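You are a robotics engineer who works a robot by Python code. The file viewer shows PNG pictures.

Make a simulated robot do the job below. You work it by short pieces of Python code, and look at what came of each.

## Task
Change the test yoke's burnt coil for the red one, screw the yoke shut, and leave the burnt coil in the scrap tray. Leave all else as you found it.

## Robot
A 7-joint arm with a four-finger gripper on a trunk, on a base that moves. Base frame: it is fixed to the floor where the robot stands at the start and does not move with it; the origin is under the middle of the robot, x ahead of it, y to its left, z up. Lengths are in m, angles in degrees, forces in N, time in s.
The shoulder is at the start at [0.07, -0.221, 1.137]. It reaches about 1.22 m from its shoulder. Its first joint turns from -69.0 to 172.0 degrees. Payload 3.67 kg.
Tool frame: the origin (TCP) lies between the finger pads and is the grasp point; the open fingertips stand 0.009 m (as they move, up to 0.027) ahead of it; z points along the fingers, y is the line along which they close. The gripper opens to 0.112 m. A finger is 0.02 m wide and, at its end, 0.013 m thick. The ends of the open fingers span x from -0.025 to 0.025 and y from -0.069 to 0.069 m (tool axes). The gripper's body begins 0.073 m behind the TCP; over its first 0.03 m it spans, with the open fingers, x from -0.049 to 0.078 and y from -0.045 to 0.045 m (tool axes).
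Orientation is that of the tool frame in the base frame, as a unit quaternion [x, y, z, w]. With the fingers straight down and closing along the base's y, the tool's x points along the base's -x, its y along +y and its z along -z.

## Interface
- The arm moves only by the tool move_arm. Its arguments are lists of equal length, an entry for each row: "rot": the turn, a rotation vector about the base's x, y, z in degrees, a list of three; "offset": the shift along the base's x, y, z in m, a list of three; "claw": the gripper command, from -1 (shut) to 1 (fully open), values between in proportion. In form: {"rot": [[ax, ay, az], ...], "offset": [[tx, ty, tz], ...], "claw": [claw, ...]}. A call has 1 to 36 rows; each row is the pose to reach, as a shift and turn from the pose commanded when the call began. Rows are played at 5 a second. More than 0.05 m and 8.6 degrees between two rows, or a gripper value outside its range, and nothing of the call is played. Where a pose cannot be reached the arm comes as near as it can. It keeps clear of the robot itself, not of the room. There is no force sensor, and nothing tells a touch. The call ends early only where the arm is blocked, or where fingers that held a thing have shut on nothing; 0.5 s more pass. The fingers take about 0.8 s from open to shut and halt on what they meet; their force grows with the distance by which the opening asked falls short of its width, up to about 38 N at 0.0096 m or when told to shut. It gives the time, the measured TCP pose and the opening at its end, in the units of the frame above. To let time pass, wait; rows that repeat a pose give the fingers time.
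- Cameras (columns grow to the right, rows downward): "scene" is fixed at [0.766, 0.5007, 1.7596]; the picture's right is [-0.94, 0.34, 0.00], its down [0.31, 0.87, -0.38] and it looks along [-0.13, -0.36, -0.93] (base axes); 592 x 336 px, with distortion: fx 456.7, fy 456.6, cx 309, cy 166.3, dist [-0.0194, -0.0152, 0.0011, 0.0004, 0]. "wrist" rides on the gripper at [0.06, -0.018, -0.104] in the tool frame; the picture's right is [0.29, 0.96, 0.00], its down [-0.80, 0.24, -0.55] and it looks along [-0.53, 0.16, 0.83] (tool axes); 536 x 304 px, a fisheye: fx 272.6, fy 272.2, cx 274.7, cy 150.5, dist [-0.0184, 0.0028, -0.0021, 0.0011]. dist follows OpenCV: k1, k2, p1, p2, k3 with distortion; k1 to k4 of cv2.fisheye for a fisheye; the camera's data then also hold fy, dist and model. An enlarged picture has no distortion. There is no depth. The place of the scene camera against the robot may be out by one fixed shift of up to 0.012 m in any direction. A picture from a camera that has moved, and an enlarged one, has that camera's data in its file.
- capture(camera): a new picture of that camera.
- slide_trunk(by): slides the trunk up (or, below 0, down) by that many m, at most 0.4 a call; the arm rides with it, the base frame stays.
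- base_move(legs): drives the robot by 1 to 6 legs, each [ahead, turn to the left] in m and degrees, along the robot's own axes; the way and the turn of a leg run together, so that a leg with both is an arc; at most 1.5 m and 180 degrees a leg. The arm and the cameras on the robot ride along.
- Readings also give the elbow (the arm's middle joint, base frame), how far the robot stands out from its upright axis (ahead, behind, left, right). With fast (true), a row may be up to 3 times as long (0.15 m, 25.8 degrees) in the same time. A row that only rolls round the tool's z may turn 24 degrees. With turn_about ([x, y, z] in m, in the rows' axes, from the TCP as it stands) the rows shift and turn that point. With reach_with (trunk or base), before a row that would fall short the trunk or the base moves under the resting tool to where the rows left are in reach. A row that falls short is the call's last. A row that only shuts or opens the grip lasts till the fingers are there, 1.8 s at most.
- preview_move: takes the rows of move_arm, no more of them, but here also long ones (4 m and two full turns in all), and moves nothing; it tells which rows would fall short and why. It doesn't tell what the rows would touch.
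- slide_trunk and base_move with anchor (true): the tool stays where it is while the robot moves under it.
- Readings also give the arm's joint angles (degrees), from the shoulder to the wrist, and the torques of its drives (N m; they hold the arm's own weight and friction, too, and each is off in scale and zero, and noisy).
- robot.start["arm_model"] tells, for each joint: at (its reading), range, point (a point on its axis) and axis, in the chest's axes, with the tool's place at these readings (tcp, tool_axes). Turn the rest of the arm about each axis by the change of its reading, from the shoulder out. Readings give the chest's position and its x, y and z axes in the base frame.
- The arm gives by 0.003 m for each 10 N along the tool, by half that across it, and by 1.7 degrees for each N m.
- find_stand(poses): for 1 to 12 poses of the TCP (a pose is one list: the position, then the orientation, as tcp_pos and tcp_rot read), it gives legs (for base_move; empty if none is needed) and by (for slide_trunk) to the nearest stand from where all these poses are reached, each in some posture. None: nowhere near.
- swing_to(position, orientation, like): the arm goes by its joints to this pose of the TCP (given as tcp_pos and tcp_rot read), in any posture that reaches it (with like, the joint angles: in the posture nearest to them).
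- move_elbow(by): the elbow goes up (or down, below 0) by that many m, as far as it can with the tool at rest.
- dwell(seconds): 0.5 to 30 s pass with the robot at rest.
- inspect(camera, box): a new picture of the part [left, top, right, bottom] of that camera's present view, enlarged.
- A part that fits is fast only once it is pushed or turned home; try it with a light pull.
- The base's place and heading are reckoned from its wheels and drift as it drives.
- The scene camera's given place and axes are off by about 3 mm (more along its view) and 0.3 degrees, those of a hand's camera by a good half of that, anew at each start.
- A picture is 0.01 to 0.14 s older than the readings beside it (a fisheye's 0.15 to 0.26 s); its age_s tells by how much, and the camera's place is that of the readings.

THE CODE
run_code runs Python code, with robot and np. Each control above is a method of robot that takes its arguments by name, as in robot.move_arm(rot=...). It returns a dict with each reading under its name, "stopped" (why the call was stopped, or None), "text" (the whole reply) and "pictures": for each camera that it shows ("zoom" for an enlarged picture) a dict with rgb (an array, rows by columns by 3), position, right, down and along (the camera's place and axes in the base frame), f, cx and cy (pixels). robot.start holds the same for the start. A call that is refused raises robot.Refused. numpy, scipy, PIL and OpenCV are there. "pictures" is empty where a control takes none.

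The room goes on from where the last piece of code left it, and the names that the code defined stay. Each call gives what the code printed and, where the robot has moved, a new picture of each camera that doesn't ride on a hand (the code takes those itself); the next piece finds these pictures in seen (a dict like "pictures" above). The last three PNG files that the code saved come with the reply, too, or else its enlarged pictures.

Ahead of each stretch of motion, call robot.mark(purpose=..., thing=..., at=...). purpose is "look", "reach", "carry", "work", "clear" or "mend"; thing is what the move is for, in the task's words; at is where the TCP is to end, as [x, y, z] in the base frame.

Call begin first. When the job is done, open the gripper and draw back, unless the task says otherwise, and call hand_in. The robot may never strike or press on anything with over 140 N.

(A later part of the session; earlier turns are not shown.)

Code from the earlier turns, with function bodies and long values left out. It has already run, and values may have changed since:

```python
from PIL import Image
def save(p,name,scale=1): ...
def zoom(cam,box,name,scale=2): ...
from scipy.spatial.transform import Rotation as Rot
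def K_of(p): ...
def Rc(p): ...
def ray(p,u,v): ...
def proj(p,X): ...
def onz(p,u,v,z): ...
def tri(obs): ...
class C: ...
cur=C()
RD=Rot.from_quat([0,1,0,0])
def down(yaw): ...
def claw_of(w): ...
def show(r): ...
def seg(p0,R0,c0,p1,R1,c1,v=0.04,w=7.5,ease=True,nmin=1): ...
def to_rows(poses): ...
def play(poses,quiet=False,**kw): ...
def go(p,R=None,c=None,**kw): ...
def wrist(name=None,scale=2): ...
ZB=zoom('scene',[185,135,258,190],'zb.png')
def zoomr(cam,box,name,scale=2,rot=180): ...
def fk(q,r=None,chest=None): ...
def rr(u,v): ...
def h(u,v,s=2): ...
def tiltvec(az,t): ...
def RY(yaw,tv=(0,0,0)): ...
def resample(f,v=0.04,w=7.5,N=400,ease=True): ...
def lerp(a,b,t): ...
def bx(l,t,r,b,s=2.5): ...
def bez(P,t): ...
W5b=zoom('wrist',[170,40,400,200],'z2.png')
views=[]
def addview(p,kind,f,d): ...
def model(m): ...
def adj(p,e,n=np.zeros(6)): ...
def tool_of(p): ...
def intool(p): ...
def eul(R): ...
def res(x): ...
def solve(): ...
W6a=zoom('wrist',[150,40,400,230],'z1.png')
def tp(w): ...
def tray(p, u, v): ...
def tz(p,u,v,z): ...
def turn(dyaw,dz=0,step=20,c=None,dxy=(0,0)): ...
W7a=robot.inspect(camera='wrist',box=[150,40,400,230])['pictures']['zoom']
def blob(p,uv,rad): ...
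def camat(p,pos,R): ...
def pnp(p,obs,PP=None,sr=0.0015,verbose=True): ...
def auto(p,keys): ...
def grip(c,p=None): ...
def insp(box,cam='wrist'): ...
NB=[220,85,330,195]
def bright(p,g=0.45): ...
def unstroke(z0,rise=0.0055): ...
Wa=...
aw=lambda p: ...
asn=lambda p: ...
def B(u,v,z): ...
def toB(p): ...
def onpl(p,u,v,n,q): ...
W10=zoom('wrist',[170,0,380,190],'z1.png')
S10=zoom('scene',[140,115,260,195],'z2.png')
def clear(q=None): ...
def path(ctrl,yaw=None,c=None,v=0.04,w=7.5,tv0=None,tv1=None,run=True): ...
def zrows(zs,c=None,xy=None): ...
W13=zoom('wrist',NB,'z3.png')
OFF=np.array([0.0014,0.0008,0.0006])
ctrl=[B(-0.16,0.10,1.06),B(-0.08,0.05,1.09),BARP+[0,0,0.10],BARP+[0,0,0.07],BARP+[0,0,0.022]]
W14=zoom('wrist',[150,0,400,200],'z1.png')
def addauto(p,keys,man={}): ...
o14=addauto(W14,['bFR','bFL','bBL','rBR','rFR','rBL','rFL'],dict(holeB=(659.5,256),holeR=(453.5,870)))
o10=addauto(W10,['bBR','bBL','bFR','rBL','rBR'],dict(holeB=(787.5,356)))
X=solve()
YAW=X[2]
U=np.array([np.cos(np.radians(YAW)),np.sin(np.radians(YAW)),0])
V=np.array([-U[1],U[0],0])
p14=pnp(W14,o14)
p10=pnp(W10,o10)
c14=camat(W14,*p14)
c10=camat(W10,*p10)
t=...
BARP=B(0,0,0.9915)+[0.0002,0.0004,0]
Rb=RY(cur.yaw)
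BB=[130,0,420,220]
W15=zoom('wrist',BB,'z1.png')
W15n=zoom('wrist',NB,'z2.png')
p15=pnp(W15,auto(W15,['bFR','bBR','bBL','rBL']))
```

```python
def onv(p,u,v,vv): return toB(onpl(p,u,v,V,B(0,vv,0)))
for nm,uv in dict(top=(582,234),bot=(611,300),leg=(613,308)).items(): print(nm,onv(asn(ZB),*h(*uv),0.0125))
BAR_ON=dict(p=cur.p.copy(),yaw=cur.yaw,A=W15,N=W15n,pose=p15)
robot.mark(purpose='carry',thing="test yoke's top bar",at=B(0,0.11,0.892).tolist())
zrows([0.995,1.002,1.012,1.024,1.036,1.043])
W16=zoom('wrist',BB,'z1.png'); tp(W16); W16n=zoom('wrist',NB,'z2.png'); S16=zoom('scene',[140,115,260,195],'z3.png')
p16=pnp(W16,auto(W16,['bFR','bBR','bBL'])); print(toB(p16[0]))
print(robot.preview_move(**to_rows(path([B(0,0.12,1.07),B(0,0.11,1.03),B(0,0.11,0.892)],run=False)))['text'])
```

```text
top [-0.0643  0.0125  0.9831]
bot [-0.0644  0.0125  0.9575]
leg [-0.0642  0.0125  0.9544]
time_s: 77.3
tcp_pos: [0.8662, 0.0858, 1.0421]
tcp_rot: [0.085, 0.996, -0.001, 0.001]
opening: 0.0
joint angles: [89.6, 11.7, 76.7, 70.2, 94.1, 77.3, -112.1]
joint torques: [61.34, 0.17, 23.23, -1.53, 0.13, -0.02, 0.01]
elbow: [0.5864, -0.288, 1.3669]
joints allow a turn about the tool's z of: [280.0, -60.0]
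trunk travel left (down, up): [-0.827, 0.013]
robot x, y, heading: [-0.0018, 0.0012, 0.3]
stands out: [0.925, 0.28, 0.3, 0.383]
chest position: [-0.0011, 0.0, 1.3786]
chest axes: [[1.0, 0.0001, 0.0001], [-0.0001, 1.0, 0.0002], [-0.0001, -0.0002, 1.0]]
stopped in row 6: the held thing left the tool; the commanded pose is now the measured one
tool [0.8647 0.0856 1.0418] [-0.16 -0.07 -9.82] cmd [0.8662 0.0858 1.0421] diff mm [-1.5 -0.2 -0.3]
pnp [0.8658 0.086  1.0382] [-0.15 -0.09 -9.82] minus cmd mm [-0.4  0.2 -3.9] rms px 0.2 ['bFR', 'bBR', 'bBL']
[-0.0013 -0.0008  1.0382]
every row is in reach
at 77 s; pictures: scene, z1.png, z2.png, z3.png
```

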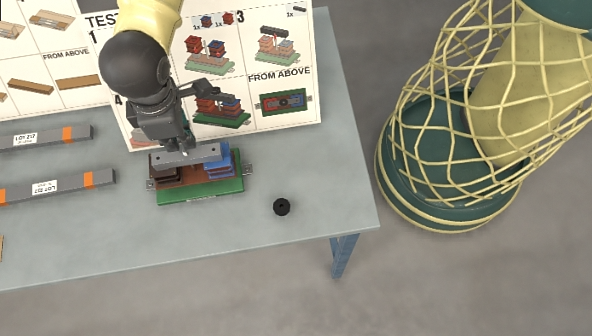

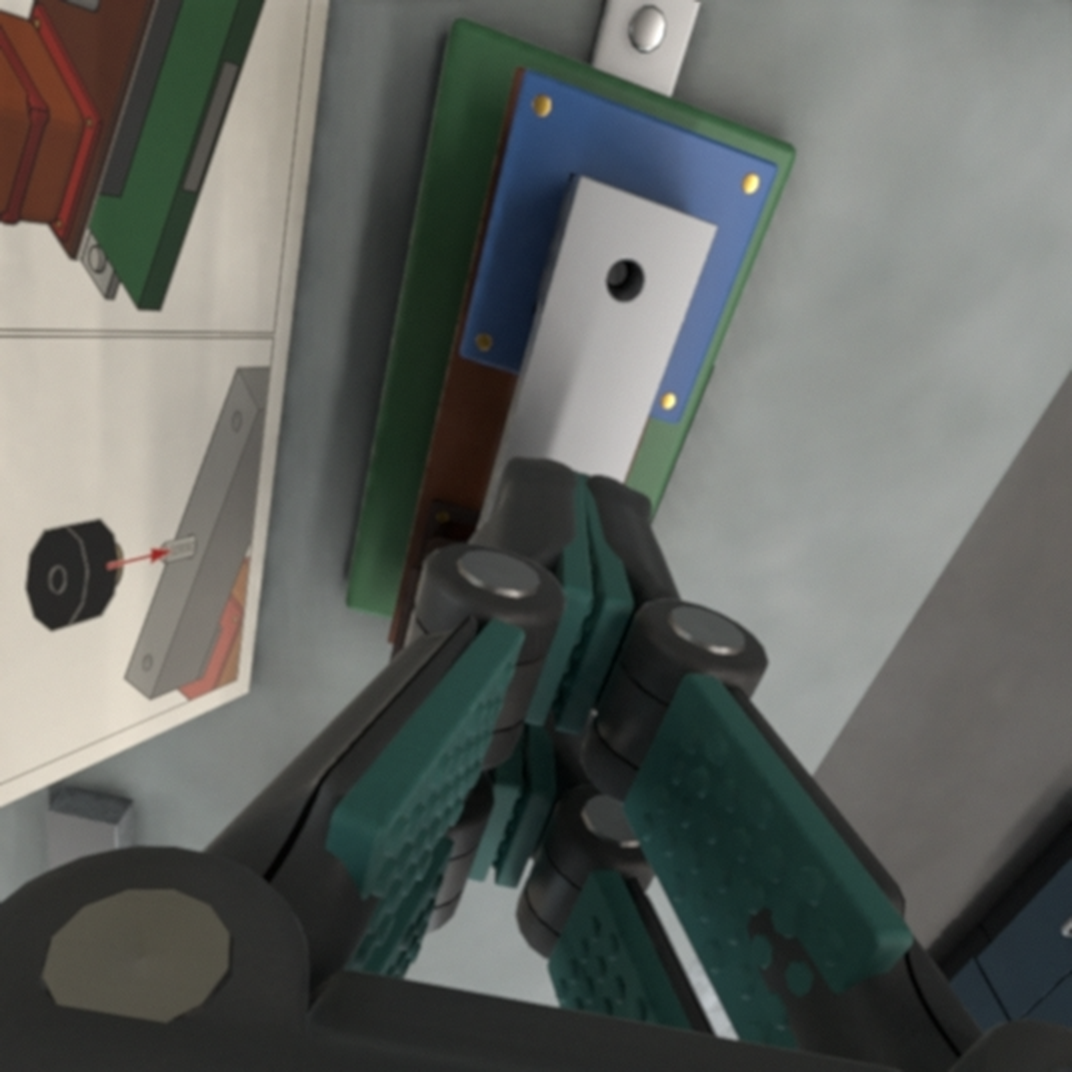

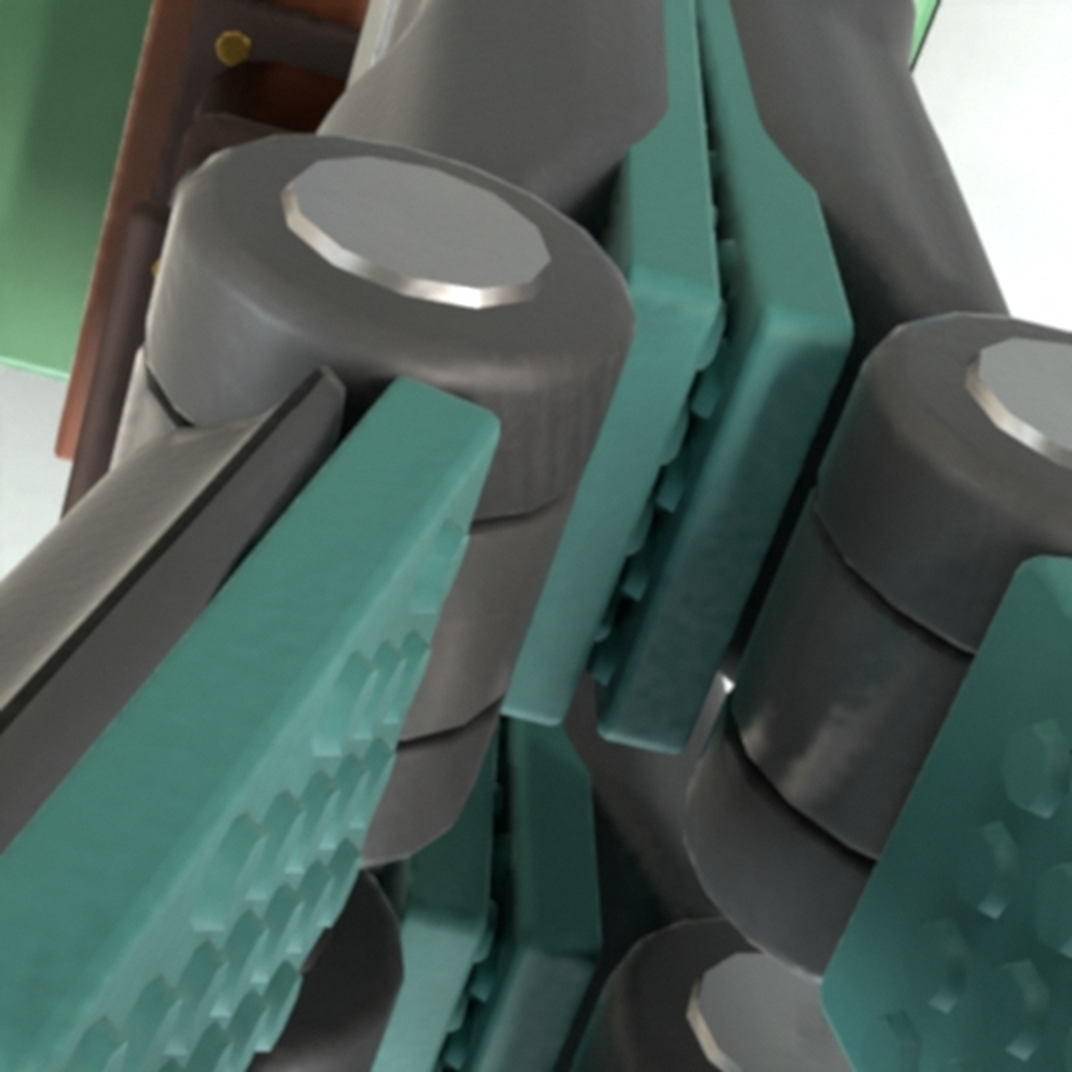

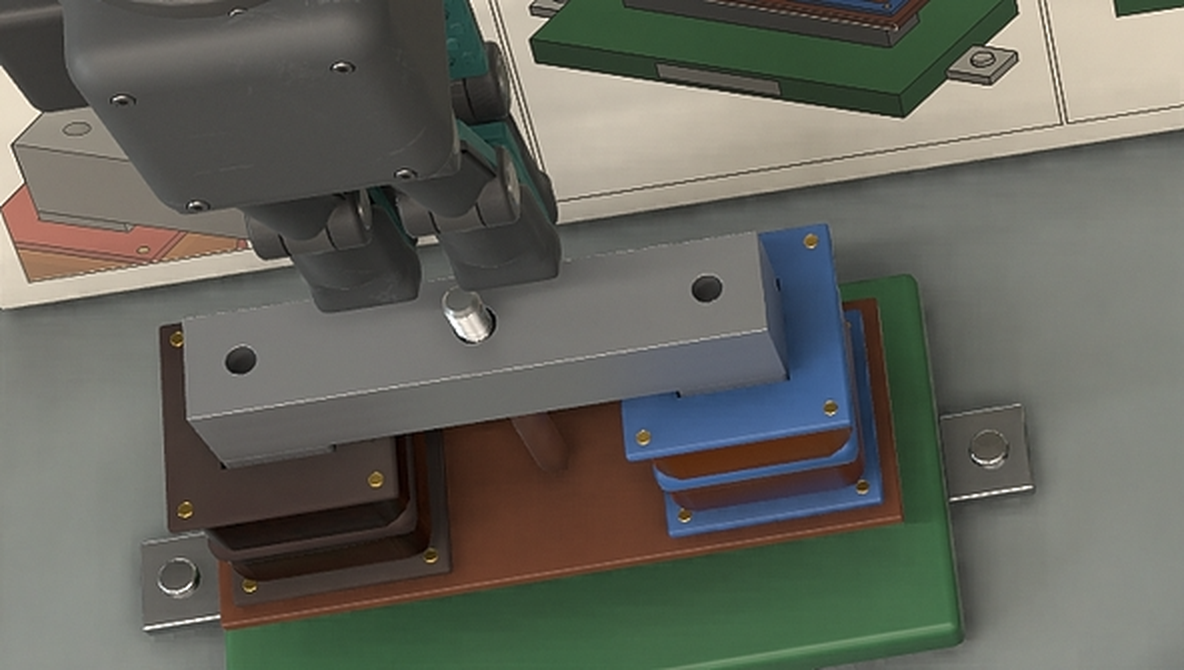

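```python
cur.c=-1
# the commanded pose is now the true pose; take the picture-based estimate for it
cur.p=np.array([0.8657,0.0859,1.042]); cur.R=Rot.from_euler('xyz',[-0.14,-0.08,-9.81],degrees=True)*RD
BARP=B(0,0,0.9865)+[0.0008,0.0002,0]
robot.mark(purpose='mend',thing="test yoke's top bar",at=BARP.tolist())
co=claw_of(0.046)
play([(BARP+[0,0,0.053],Rb,co),(BARP+[0,0,0.050],Rb,co),(BARP+[0,0,0.045],Rb,co),(BARP+[0,0,0.038],Rb,co),(BARP+[0,0,0.025],Rb,co),(BARP+[0,0,0.011],Rb,co),(BARP+[0,0,0.003],Rb,claw_of(0.04)),(BARP,Rb,claw_of(0.036))])
W17=zoom('wrist',BB,'z1.png'); tp(W17)
p17=pnp(W17,auto(W17,['bFR','bBR','bBL'])); print(toB(p17[0]))
```

```text
t 79.4 stopped None tcp [0.8681 0.0863 0.9868] rv [-0.02  0.23 -9.87] open 0.0361
  q [86.4, 10.5, 75.1, 67.4, 92.8, 74.5, -113.1] tau [61.82, -0.74, 22.64, -0.8, 0.08, -0.22, 0.05] elbow [0.5861, -0.2816, 1.3344] base [-0.0018, 0.0012, 0.3] trunk [-0.827, 0.013]
tool [0.8687 0.0856 0.9867] [-0.14  0.1  -9.77] cmd [0.8681 0.0868 0.9865] diff mm [ 0.6 -1.2  0.2]
pnp [0.8679 0.0864 0.9864] [-0.13  0.11 -9.81] minus cmd mm [-0.2 -0.5 -0.1] rms px 0.17 ['bFR', 'bBR', 'bBL']
[ 0.0006 -0.0001  0.9864]
at 79 s; pictures: scene, z1.png
```

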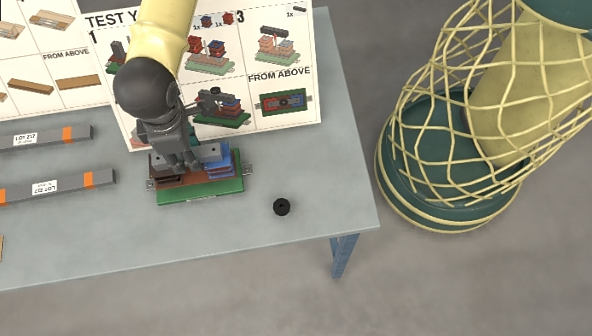

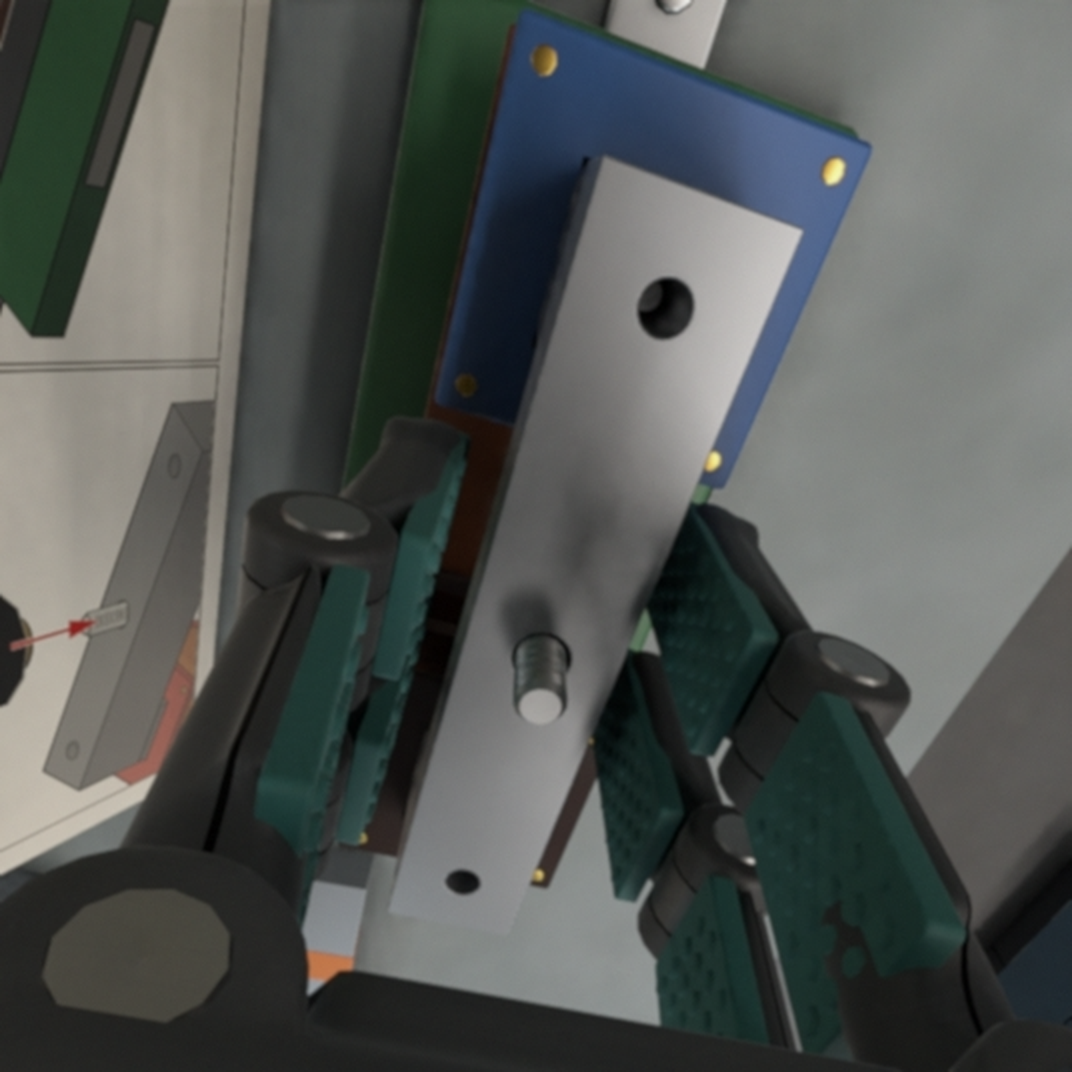

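```python
c17=camat(W17,*p17)
print('holes',toB(onz(c17,*h(666,308),X[4])),toB(onz(c17,*h(463.5,882),X[4])))
BARP=BARP+[0,0.0004,0]
play([(BARP,Rb,-1),(BARP,Rb,-1)])
W18=zoom('wrist',BB,'z1.png'); p18=pnp(W18,auto(W18,['bFR','bBR','bBL'])); print(toB(p18[0])); W18n=insp(NB)
zrows([0.989,0.9915,0.992])
W19=zoom('wrist',BB,'z2.png'); p19=pnp(W19,auto(W19,['bFR','bBR','bBL'])); print(toB(p19[0])); W19n=insp(NB)
Image.fromarray(np.hstack([W18n['rgb'],W19n['rgb']])).resize((1608,804),Image.LANCZOS).save('z3.png')
```

```text
holes [-0.0525  0.0004  0.9843] [0.052  0.0005 0.9843]
t 80.2 stopped None tcp [0.868  0.0873 0.9859] rv [-0.02  0.23 -9.87] open 0.0253
  q [86.3, 10.4, 75.1, 67.3, 92.8, 74.4, -113.2] tau [61.78, -1.09, 22.56, -0.87, 0.24, -0.2, -0.06] elbow [0.585, -0.2797, 1.3363] base [-0.0018, 0.0012, 0.3] trunk [-0.827, 0.013]
pnp [0.8686 0.0867 0.9858] [-0.01  0.2  -9.86] minus cmd mm [ 0.5 -0.5 -0.7] rms px 0.18 ['bFR', 'bBR', 'bBL']
[0.0012 0.0003 0.9858]
t 81.0 stopped None tcp [0.869  0.0872 0.9914] rv [-0.01  0.11 -9.76] open 0.0253
  q [86.6, 10.4, 75.2, 67.5, 92.9, 74.6, -113.1] tau [66.45, -1.34, 26.95, -1.12, 0.31, -0.04, 0.07] elbow [0.5859, -0.2823, 1.3377] base [-0.0018, 0.0012, 0.3] trunk [-0.827, 0.013]
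pnp [0.8688 0.087  0.9873] [-0.15  0.2  -9.78] minus cmd mm [ 0.7 -0.2 -4.7] rms px 0.18 ['bFR', 'bBR', 'bBL']
[0.0014 0.0006 0.9873]
at 81 s; pictures: scene, z1.png, z2.png, z3.png
```

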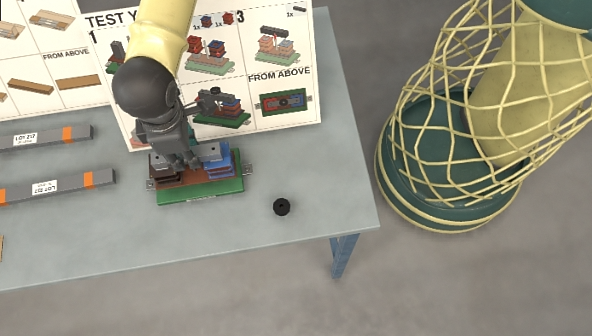

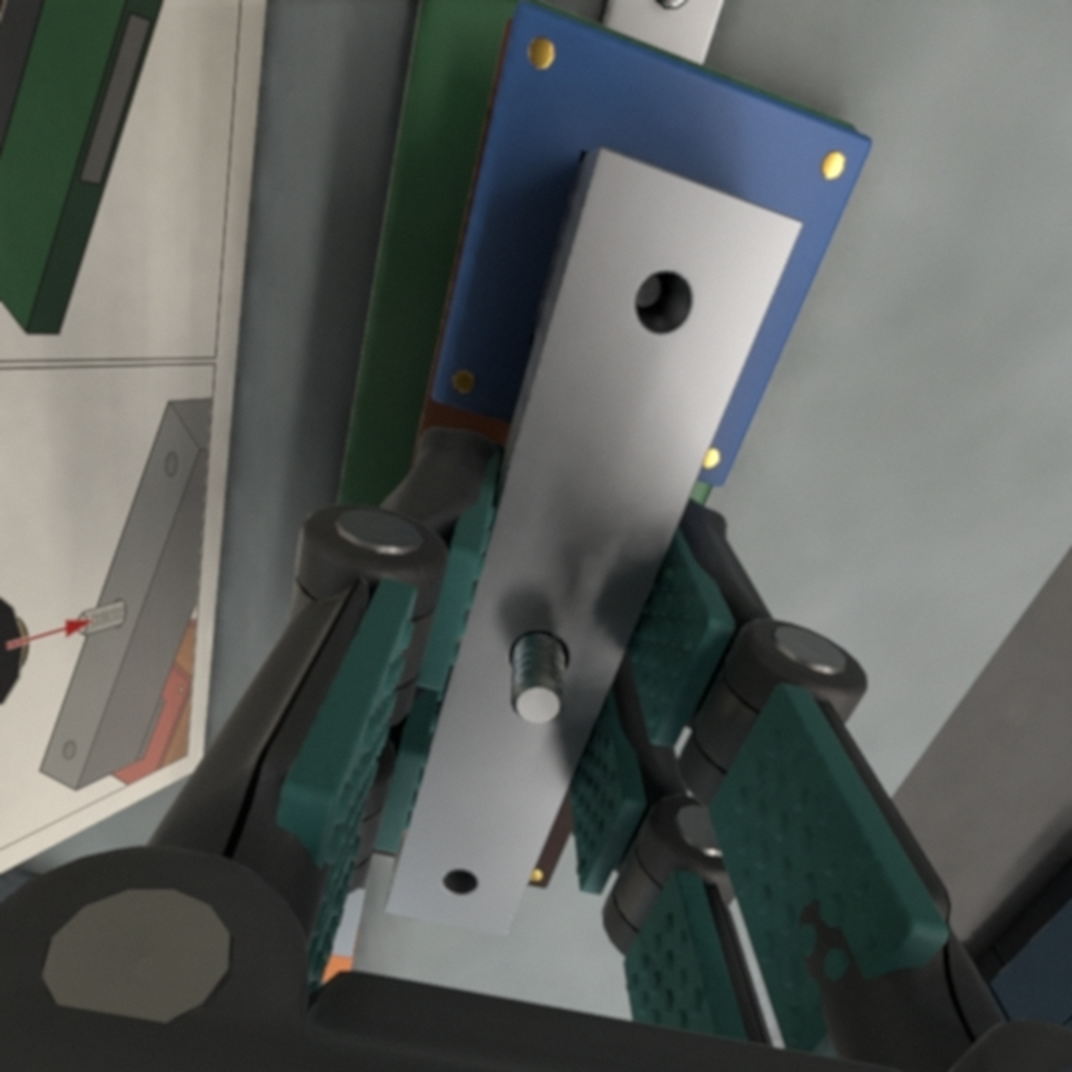

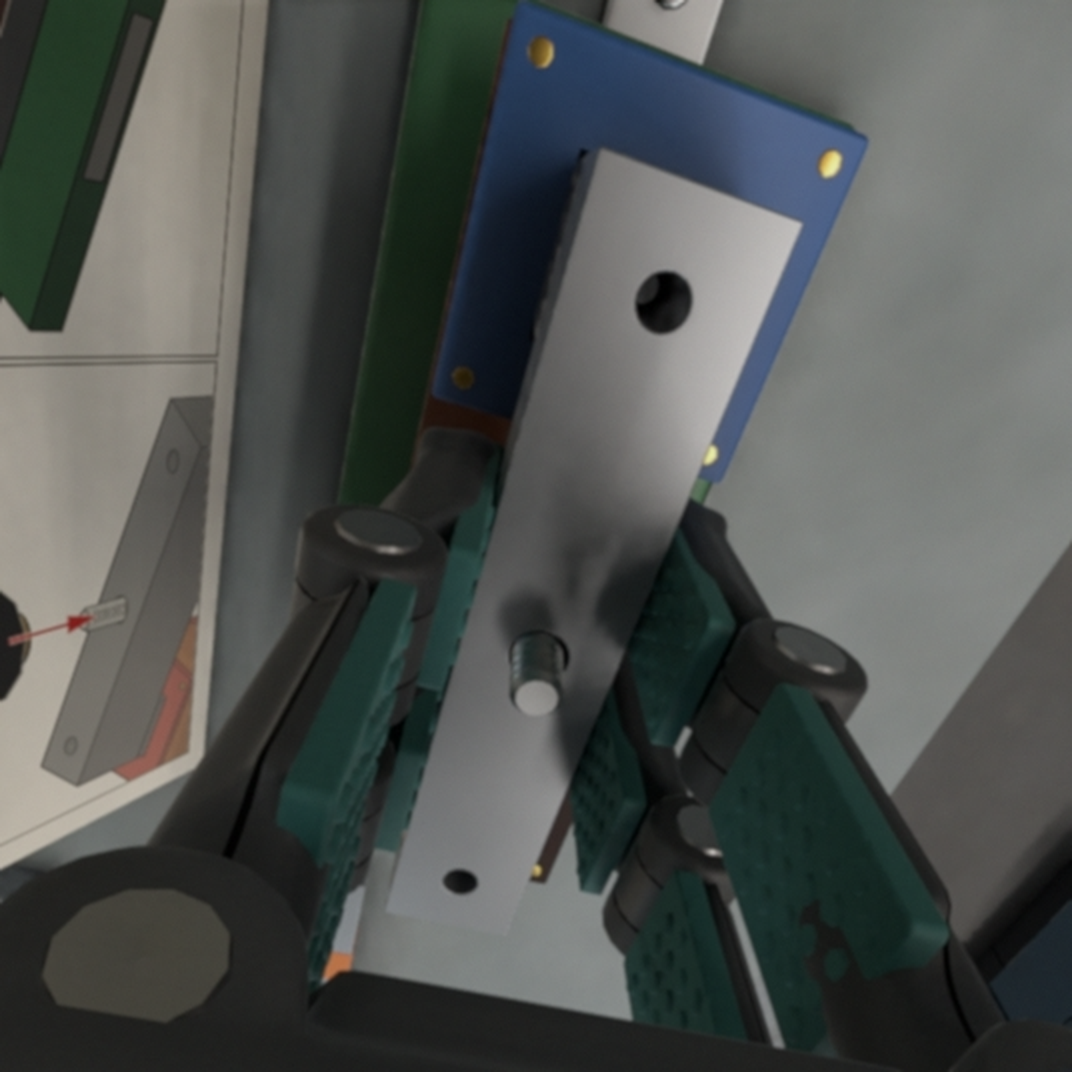

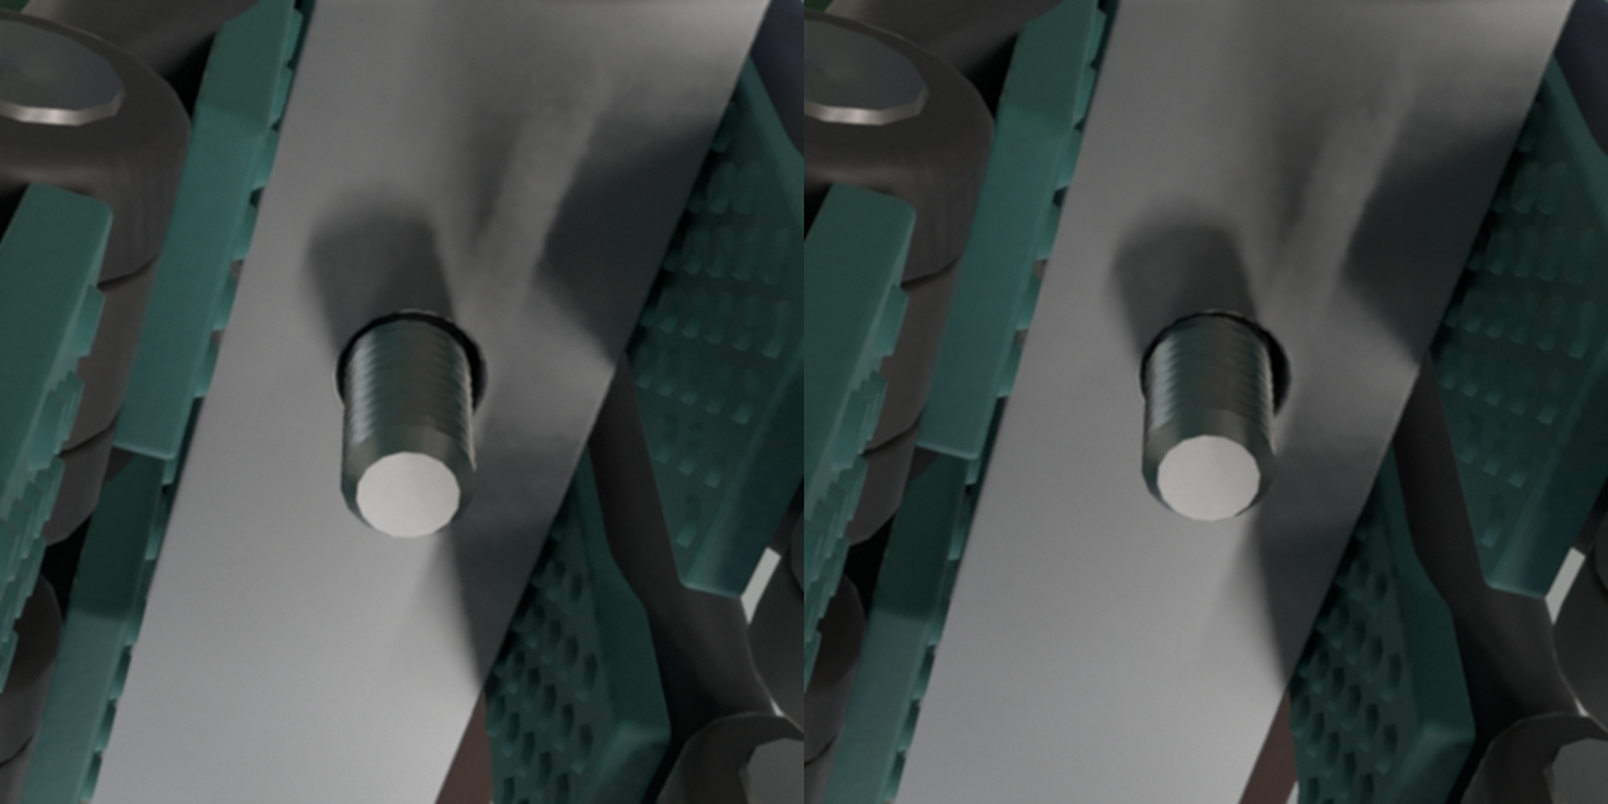

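```python
BAR_ON=dict(A=W18,N=W18n,pose=p18)
robot.mark(purpose='carry',thing="test yoke's top bar",at=B(0,0.11,0.889).tolist())
def step(du,dv,dz,fr=(0.15,0.45,0.8,0.97,1.0),R=None,c=None):
    p0=cur.p.copy(); lat=(du*U+dv*V)/1000
    return play([(p0+lat*min(1,0.5+f*2)+np.array([0,0,dz/1000*f]),cur.R if R is None else R,cur.c if c is None else c) for f in fr])
def barlook():
    global Wa,Wn,pa
    Wa=insp(BB); tp(Wa); pa=pnp(Wa,auto(Wa,['bFR','bBR','bBL'])); print('tool B',toB(pa[0])); Wn=insp(NB)
    Image.fromarray(np.hstack([Wa['rgb'],Wn['rgb']])).resize((1608,804),Image.LANCZOS).save('z3.png')
step(0,-0.7,6); barlook()
```

```text
t 82.3 stopped None tcp [0.868  0.087  0.9958] rv [-0.02  0.23 -9.87] open 0.0253
  q [87.0, 10.7, 75.3, 68.0, 93.1, 74.9, -112.9] tau [67.43, -1.43, 27.07, -0.56, 0.58, 0.18, 0.0] elbow [0.5865, -0.2849, 1.3429] base [-0.0018, 0.0012, 0.3] trunk [-0.827, 0.013]
tool [0.8687 0.0862 0.997 ] [-0.08  0.18 -9.75] cmd [0.868  0.0866 0.998 ] diff mm [ 0.7 -0.4 -1. ]
pnp [0.8682 0.0866 0.9957] [-0.08  0.18 -9.76] minus cmd mm [ 0.2  0.1 -2.3] rms px 0.24 ['bFR', 'bBR', 'bBL']
tool B [0.0009 0.0001 0.9957]
at 82 s; pictures: scene, z3.png
```

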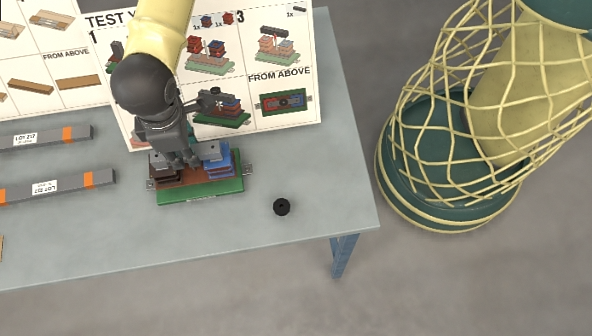

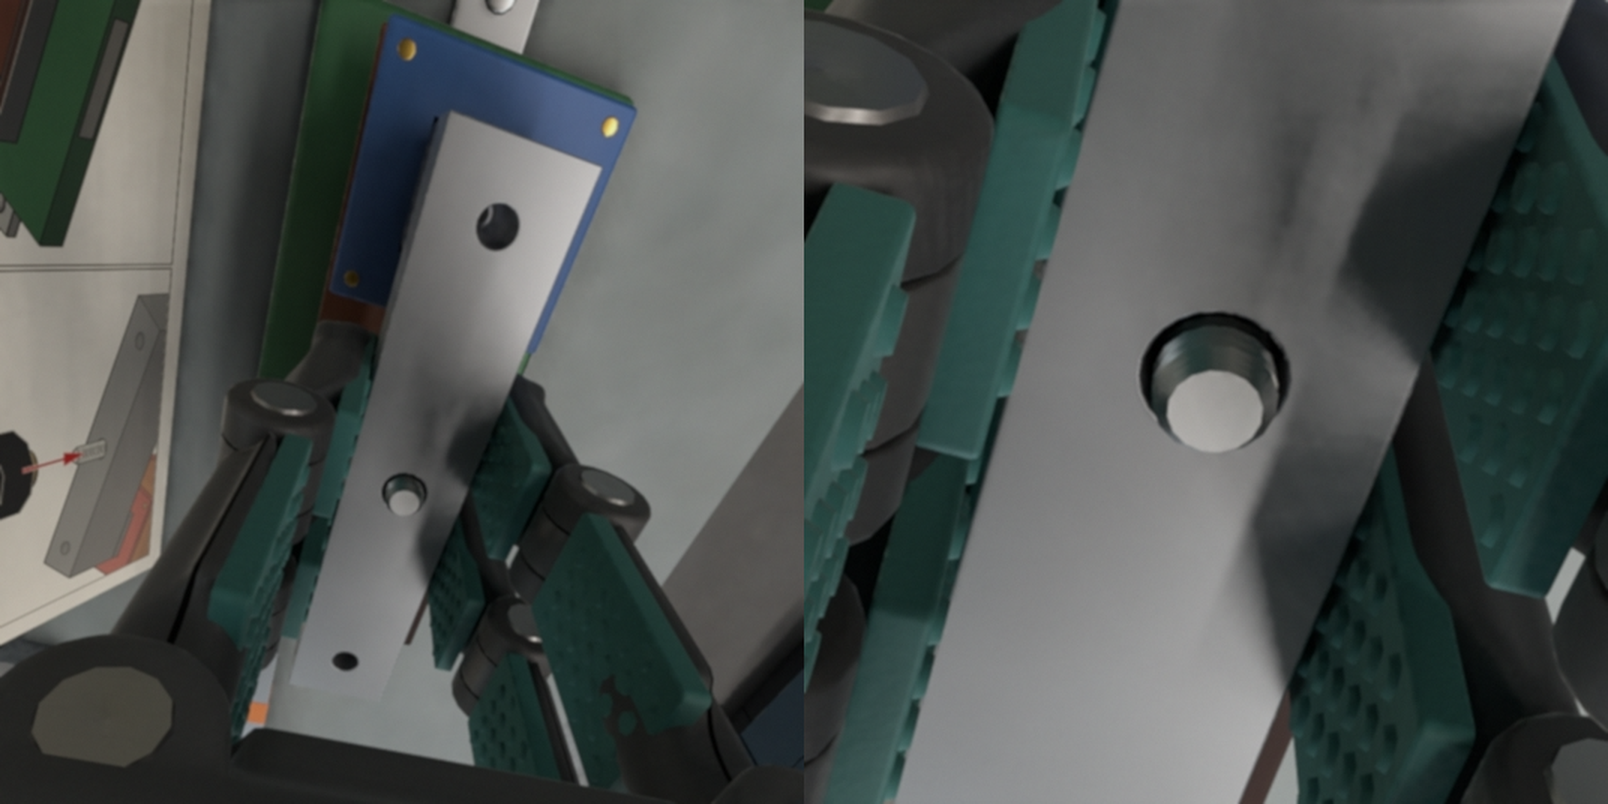

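```python
BAR_LOG=[(cur.p.copy(),pa,Wa,Wn)]
step(0.3,0,14,fr=(0.1,0.3,0.55,0.8,0.97,1.0)); barlook(); BAR_LOG.append((cur.p.copy(),pa,Wa,Wn))
if cur.r['joint torques'][0]<70 and abs(pa[0][2]-cur.p[2])<0.004:
    b=toB(pa[0])*1000
    step(np.clip(1.2-b[0],-0.6,0.6),np.clip(0-b[1],-0.6,0.6),20,fr=(0.08,0.25,0.45,0.65,0.85,0.98,1.0)); barlook(); BAR_LOG.append((cur.p.copy(),pa,Wa,Wn))
S20=zoom('scene',[140,115,260,195],'z2.png')
```

```text
t 84.1 stopped None tcp [0.8697 0.0856 1.0118] rv [-0.02  0.23 -9.87] open 0.0253
  q [88.0, 10.8, 75.7, 68.3, 93.8, 75.8, -112.9] tau [66.59, 0.2, 26.76, -1.48, 0.28, -0.16, -0.01] elbow [0.5855, -0.2826, 1.3517] base [-0.0018, 0.0012, 0.3] trunk [-0.827, 0.013]
tool [0.8693 0.0865 1.0133] [-0.11  0.24 -9.77] cmd [0.8683 0.0865 1.012 ] diff mm [1.  0.  1.3]
pnp [0.8697 0.0869 1.0124] [-0.11  0.24 -9.8 ] minus cmd mm [1.4 0.4 0.4] rms px 0.12 ['bFR', 'bBR', 'bBL']
tool B [0.0023 0.0006 1.0124]
t 86.5 stopped None tcp [0.8677 0.0871 1.0315] rv [-0.02  0.23 -9.87] open 0.0253
  q [89.2, 11.3, 76.1, 69.3, 94.4, 76.8, -112.5] tau [67.94, 0.19, 27.29, -0.92, 0.17, 0.03, 0.04] elbow [0.5881, -0.288, 1.3622] base [-0.0018, 0.0012, 0.3] trunk [-0.827, 0.013]
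tool [0.8678 0.0865 1.0319] [-0.11  0.21 -9.92] cmd [0.8676 0.086  1.032 ] diff mm [ 0.2  0.4 -0.1]
pnp [0.8683 0.0861 1.0318] [-0.11  0.21 -9.91] minus cmd mm [ 0.7  0.1 -0.2] rms px 0.09 ['bFR', 'bBR', 'bBL']
tool B [ 0.0011 -0.0004  1.0318]
at 86 s; pictures: scene, z3.png, z2.png
```

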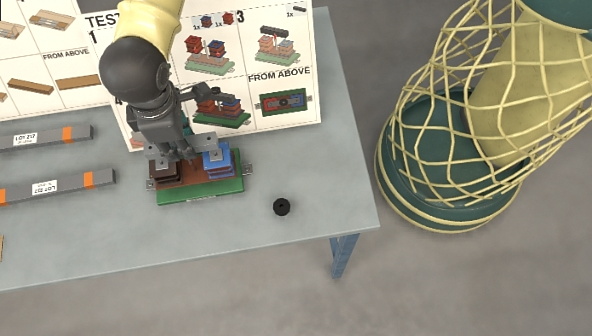

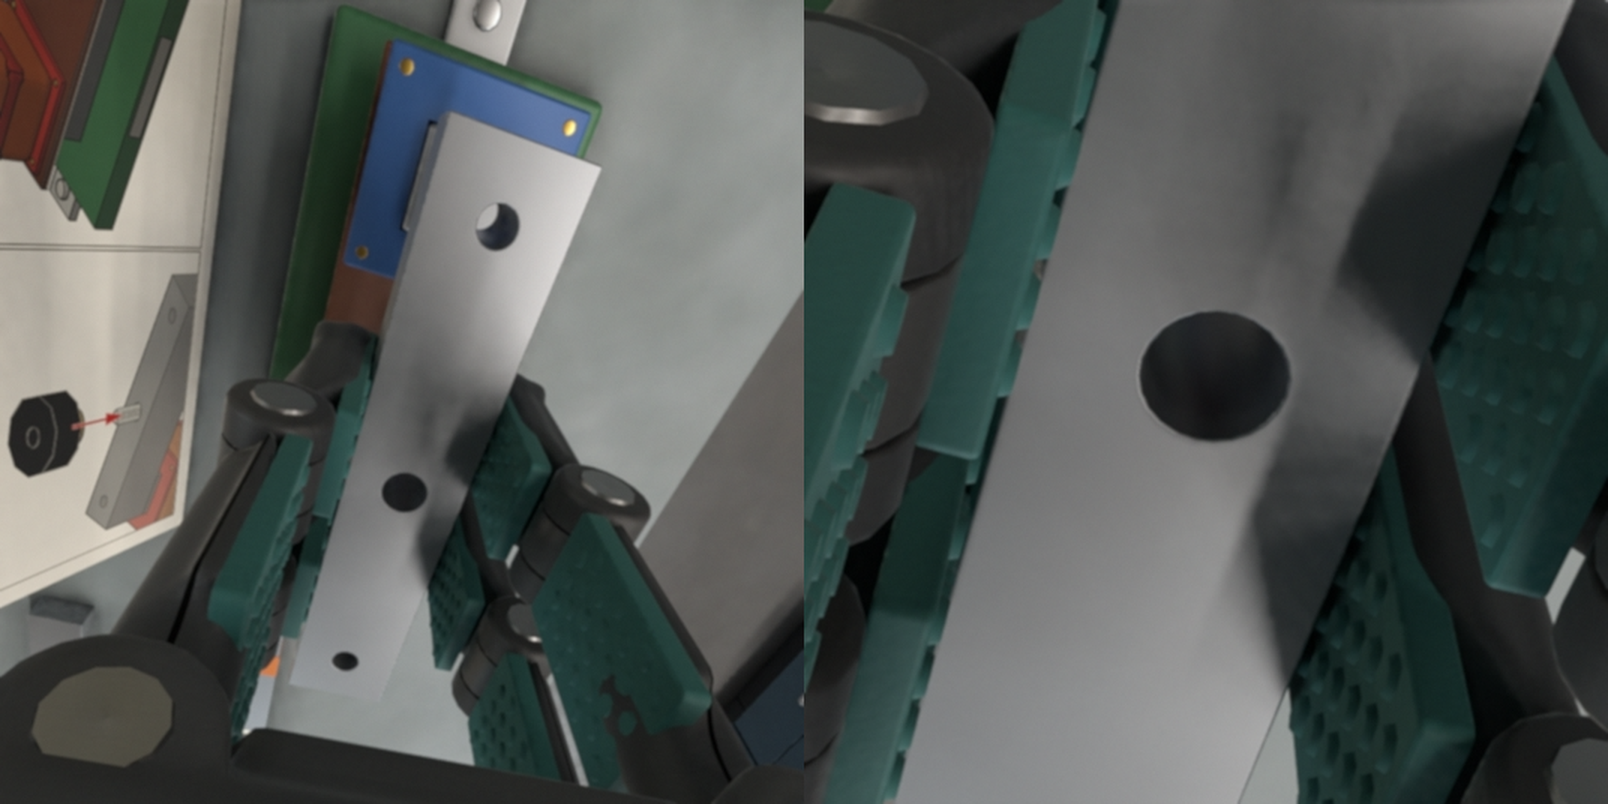

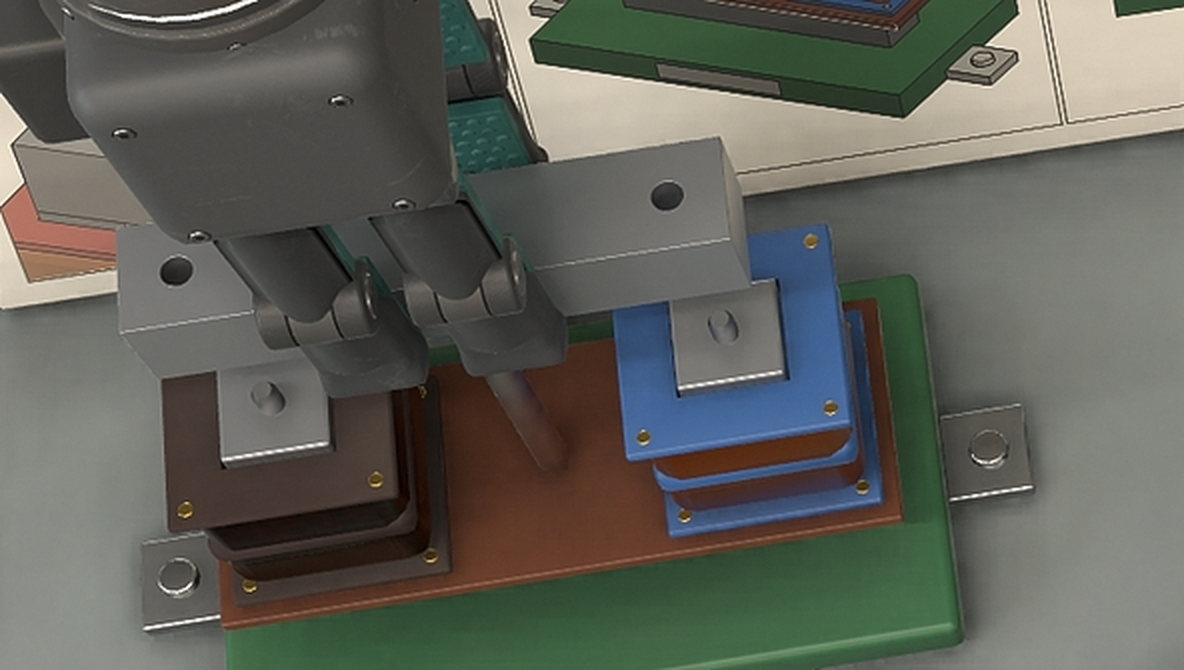

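```python
ctrl=[B(0,0.02,1.055),B(0,0.115,1.07),B(0,0.11,1.02),B(0,0.11,0.894)]
ps=path(ctrl,run=False,v=0.032); print(np.array([toB(p[0]) for p in ps]))
ps+=[(B(0,0.11,z),ps[-1][1],-1) for z in (0.889,0.8865)]
play(ps); print(clear())
W21=zoom('wrist',BB,'z1.png'); tp(W21); S21=zoom('scene',[140,115,260,195],'z2.png')
```

```text
[[0.0003 0.0071 1.0381]
 [0.0002 0.0277 1.0465]
 [0.0001 0.0571 1.0492]
 [0.     0.0845 1.0388]
 [0.     0.1009 1.0145]
 [0.     0.1074 0.9855]
 [0.     0.1095 0.9558]
 [0.     0.11   0.9261]
 [0.     0.11   0.9038]
 [0.     0.11   0.894 ]]
t 89.2 stopped None tcp [0.8841 0.1947 0.8882] rv [ 0.33  0.14 -9.87] open 0.0253
  q [78.4, -5.4, 73.5, 44.7, 92.8, 70.9, -118.9] tau [66.09, -5.32, 19.72, -0.82, 0.19, -0.16, 0.18] elbow [0.571, -0.1375, 1.2639] base [-0.0018, 0.0012, 0.3] trunk [-0.827, 0.013]
[0.109 0.389]
tool [0.886  0.1933 0.8895] [ 0.12  0.13 -9.76] cmd [0.8859 0.1951 0.8865] diff mm [ 0.1 -1.7  3. ]
at 89 s; pictures: scene, z1.png, z2.png
```

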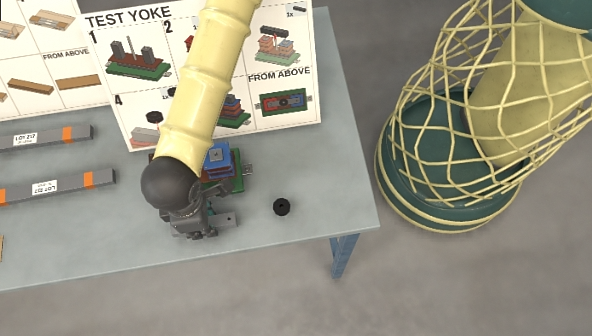

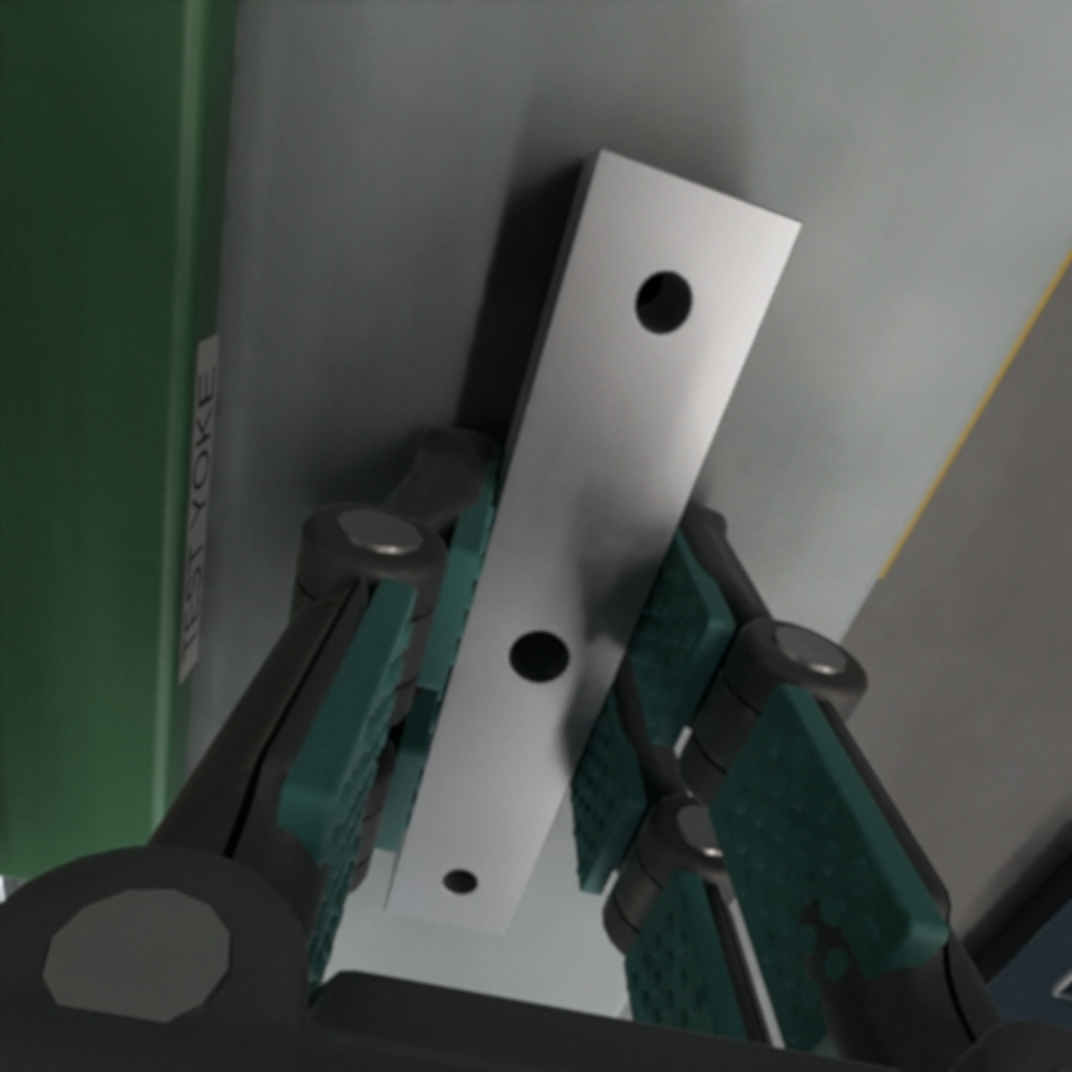

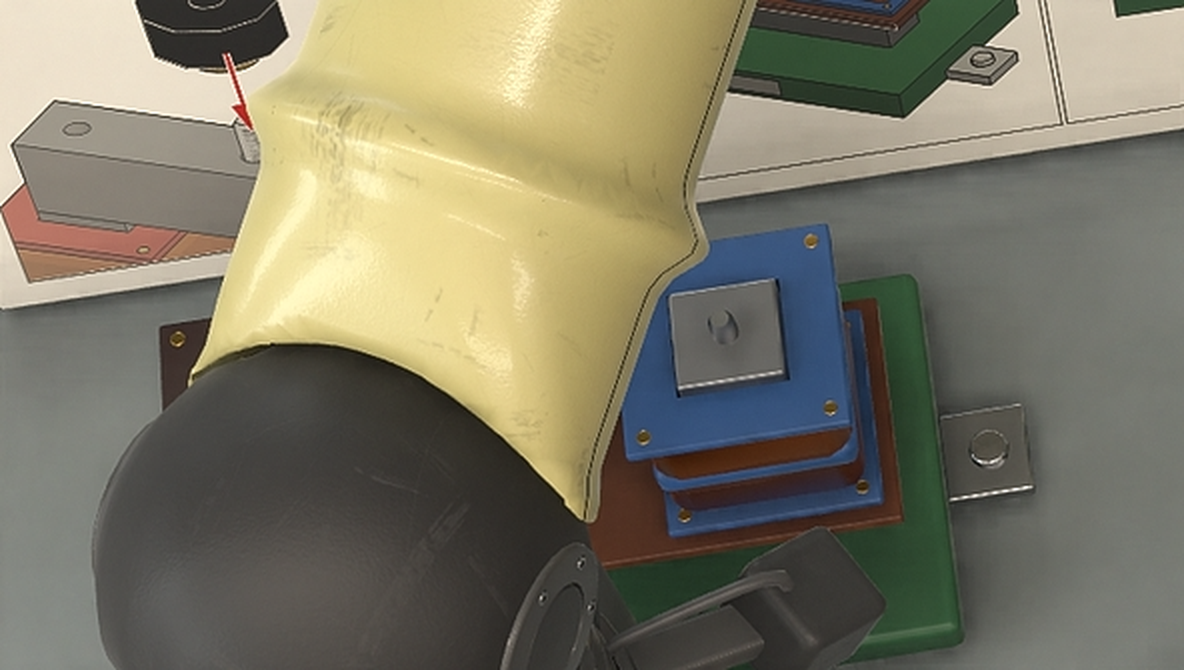

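```python
for uv in ((1000,668),(868,822)):
    o,d=tray(W5b,*h(*uv)); print('pad top',o+d*(0.0348-o[1])/d[1])
c6=camat(W6a,*pnp(W6a,views[5][2],verbose=False))
print('rib',toB(onz(c6,*h(820,203),0.931)),'top',toB(onz(c6,*h(860,226),0.954)),'bot',toB(onz(c6,*h(800,163),0.9045)))
print('rib tri',toB(onz(asn(ZB),*h(560,452),0.931)))
robot.mark(purpose='clear',thing="test yoke's top bar",at=B(0,0.11,0.97).tolist())
grip(claw_of(0.045),cur.p+[0,0,0.001])
BAR_T=dict(p=cur.p.copy(),yaw=cur.yaw,A=insp(BB),N=insp(NB)); tp(BAR_T['A'])
A_=X[3]; COILP=B(A_,0,0.946)
robot.mark(purpose='reach',thing='burnt coil',at=COILP.tolist())
ctrl=[B(0,0.11,1.04),B(0.01,0.11,1.07),B(A_,-0.005,1.085),B(A_,0,1.04),B(A_,0,0.995)]
print(np.array([toB(p[0]) for p in path(ctrl,run=False)]))
path(ctrl,c=claw_of(0.074))
W22=zoom('wrist',BB,'z1.png'); tp(W22); S22=zoom('scene',[140,130,290,250],'z2.png')
o22=auto(W22,['rFR','rBR','rFL','rBL','bFL','bBL','bFR','bBR']); p22=pnp(W22,o22); print(toB(p22[0]))
```

```text
pad top [ 0.0274  0.0348 -0.0302]
pad top [ 0.0073  0.0348 -0.0266]
rib [-0.0517 -0.0243  0.931 ] top [-0.0523 -0.0258  0.954 ] bot [-0.0539 -0.026   0.9045]
rib tri [-0.0503  0.0256  0.931 ]
tool [0.886  0.1934 0.89  ] [ 0.13  0.14 -9.77] cmd [0.8859 0.1951 0.8875] diff mm [ 0.1 -1.6  2.5]
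[[ 0.      0.11    0.8996]
 [ 0.0004  0.1098  0.9271]
 [ 0.0018  0.1083  0.9638]
 [ 0.0053  0.103   0.9999]
 [ 0.0127  0.0892  1.0329]
 [ 0.025   0.0628  1.0544]
 [ 0.0393  0.0297  1.0566]
 [ 0.05    0.0045  1.034 ]
 [ 0.052   0.      1.0071]
 [ 0.0521 -0.      0.995 ]]
t 92.4 stopped None tcp [0.9188 0.0768 0.9953] rv [ 0.    0.   -9.87] open 0.0724
  q [85.7, 7.4, 76.6, 57.0, 94.1, 76.0, -120.7] tau [64.31, -0.42, 20.14, -0.67, 0.01, -0.2, 0.2] elbow [0.5885, -0.254, 1.3297] base [-0.0018, 0.0012, 0.3] trunk [-0.827, 0.013]
  arm axis to sheets [0.15  0.325]
tool [0.9201 0.0768 0.9958] [-0.03  0.11 -9.8 ] cmd [0.9187 0.0778 0.995 ] diff mm [ 1.4 -1.   0.8]
pnp [0.9182 0.0768 0.9958] [-0.03  0.11 -9.83] minus cmd mm [-0.5 -1.1  0.8] rms px 0.1 ['rFR', 'rBR', 'rFL', 'rBL', 'bFL']
[ 0.0518 -0.0012  0.9958]
at 92 s; pictures: scene, z1.png, z2.png
```

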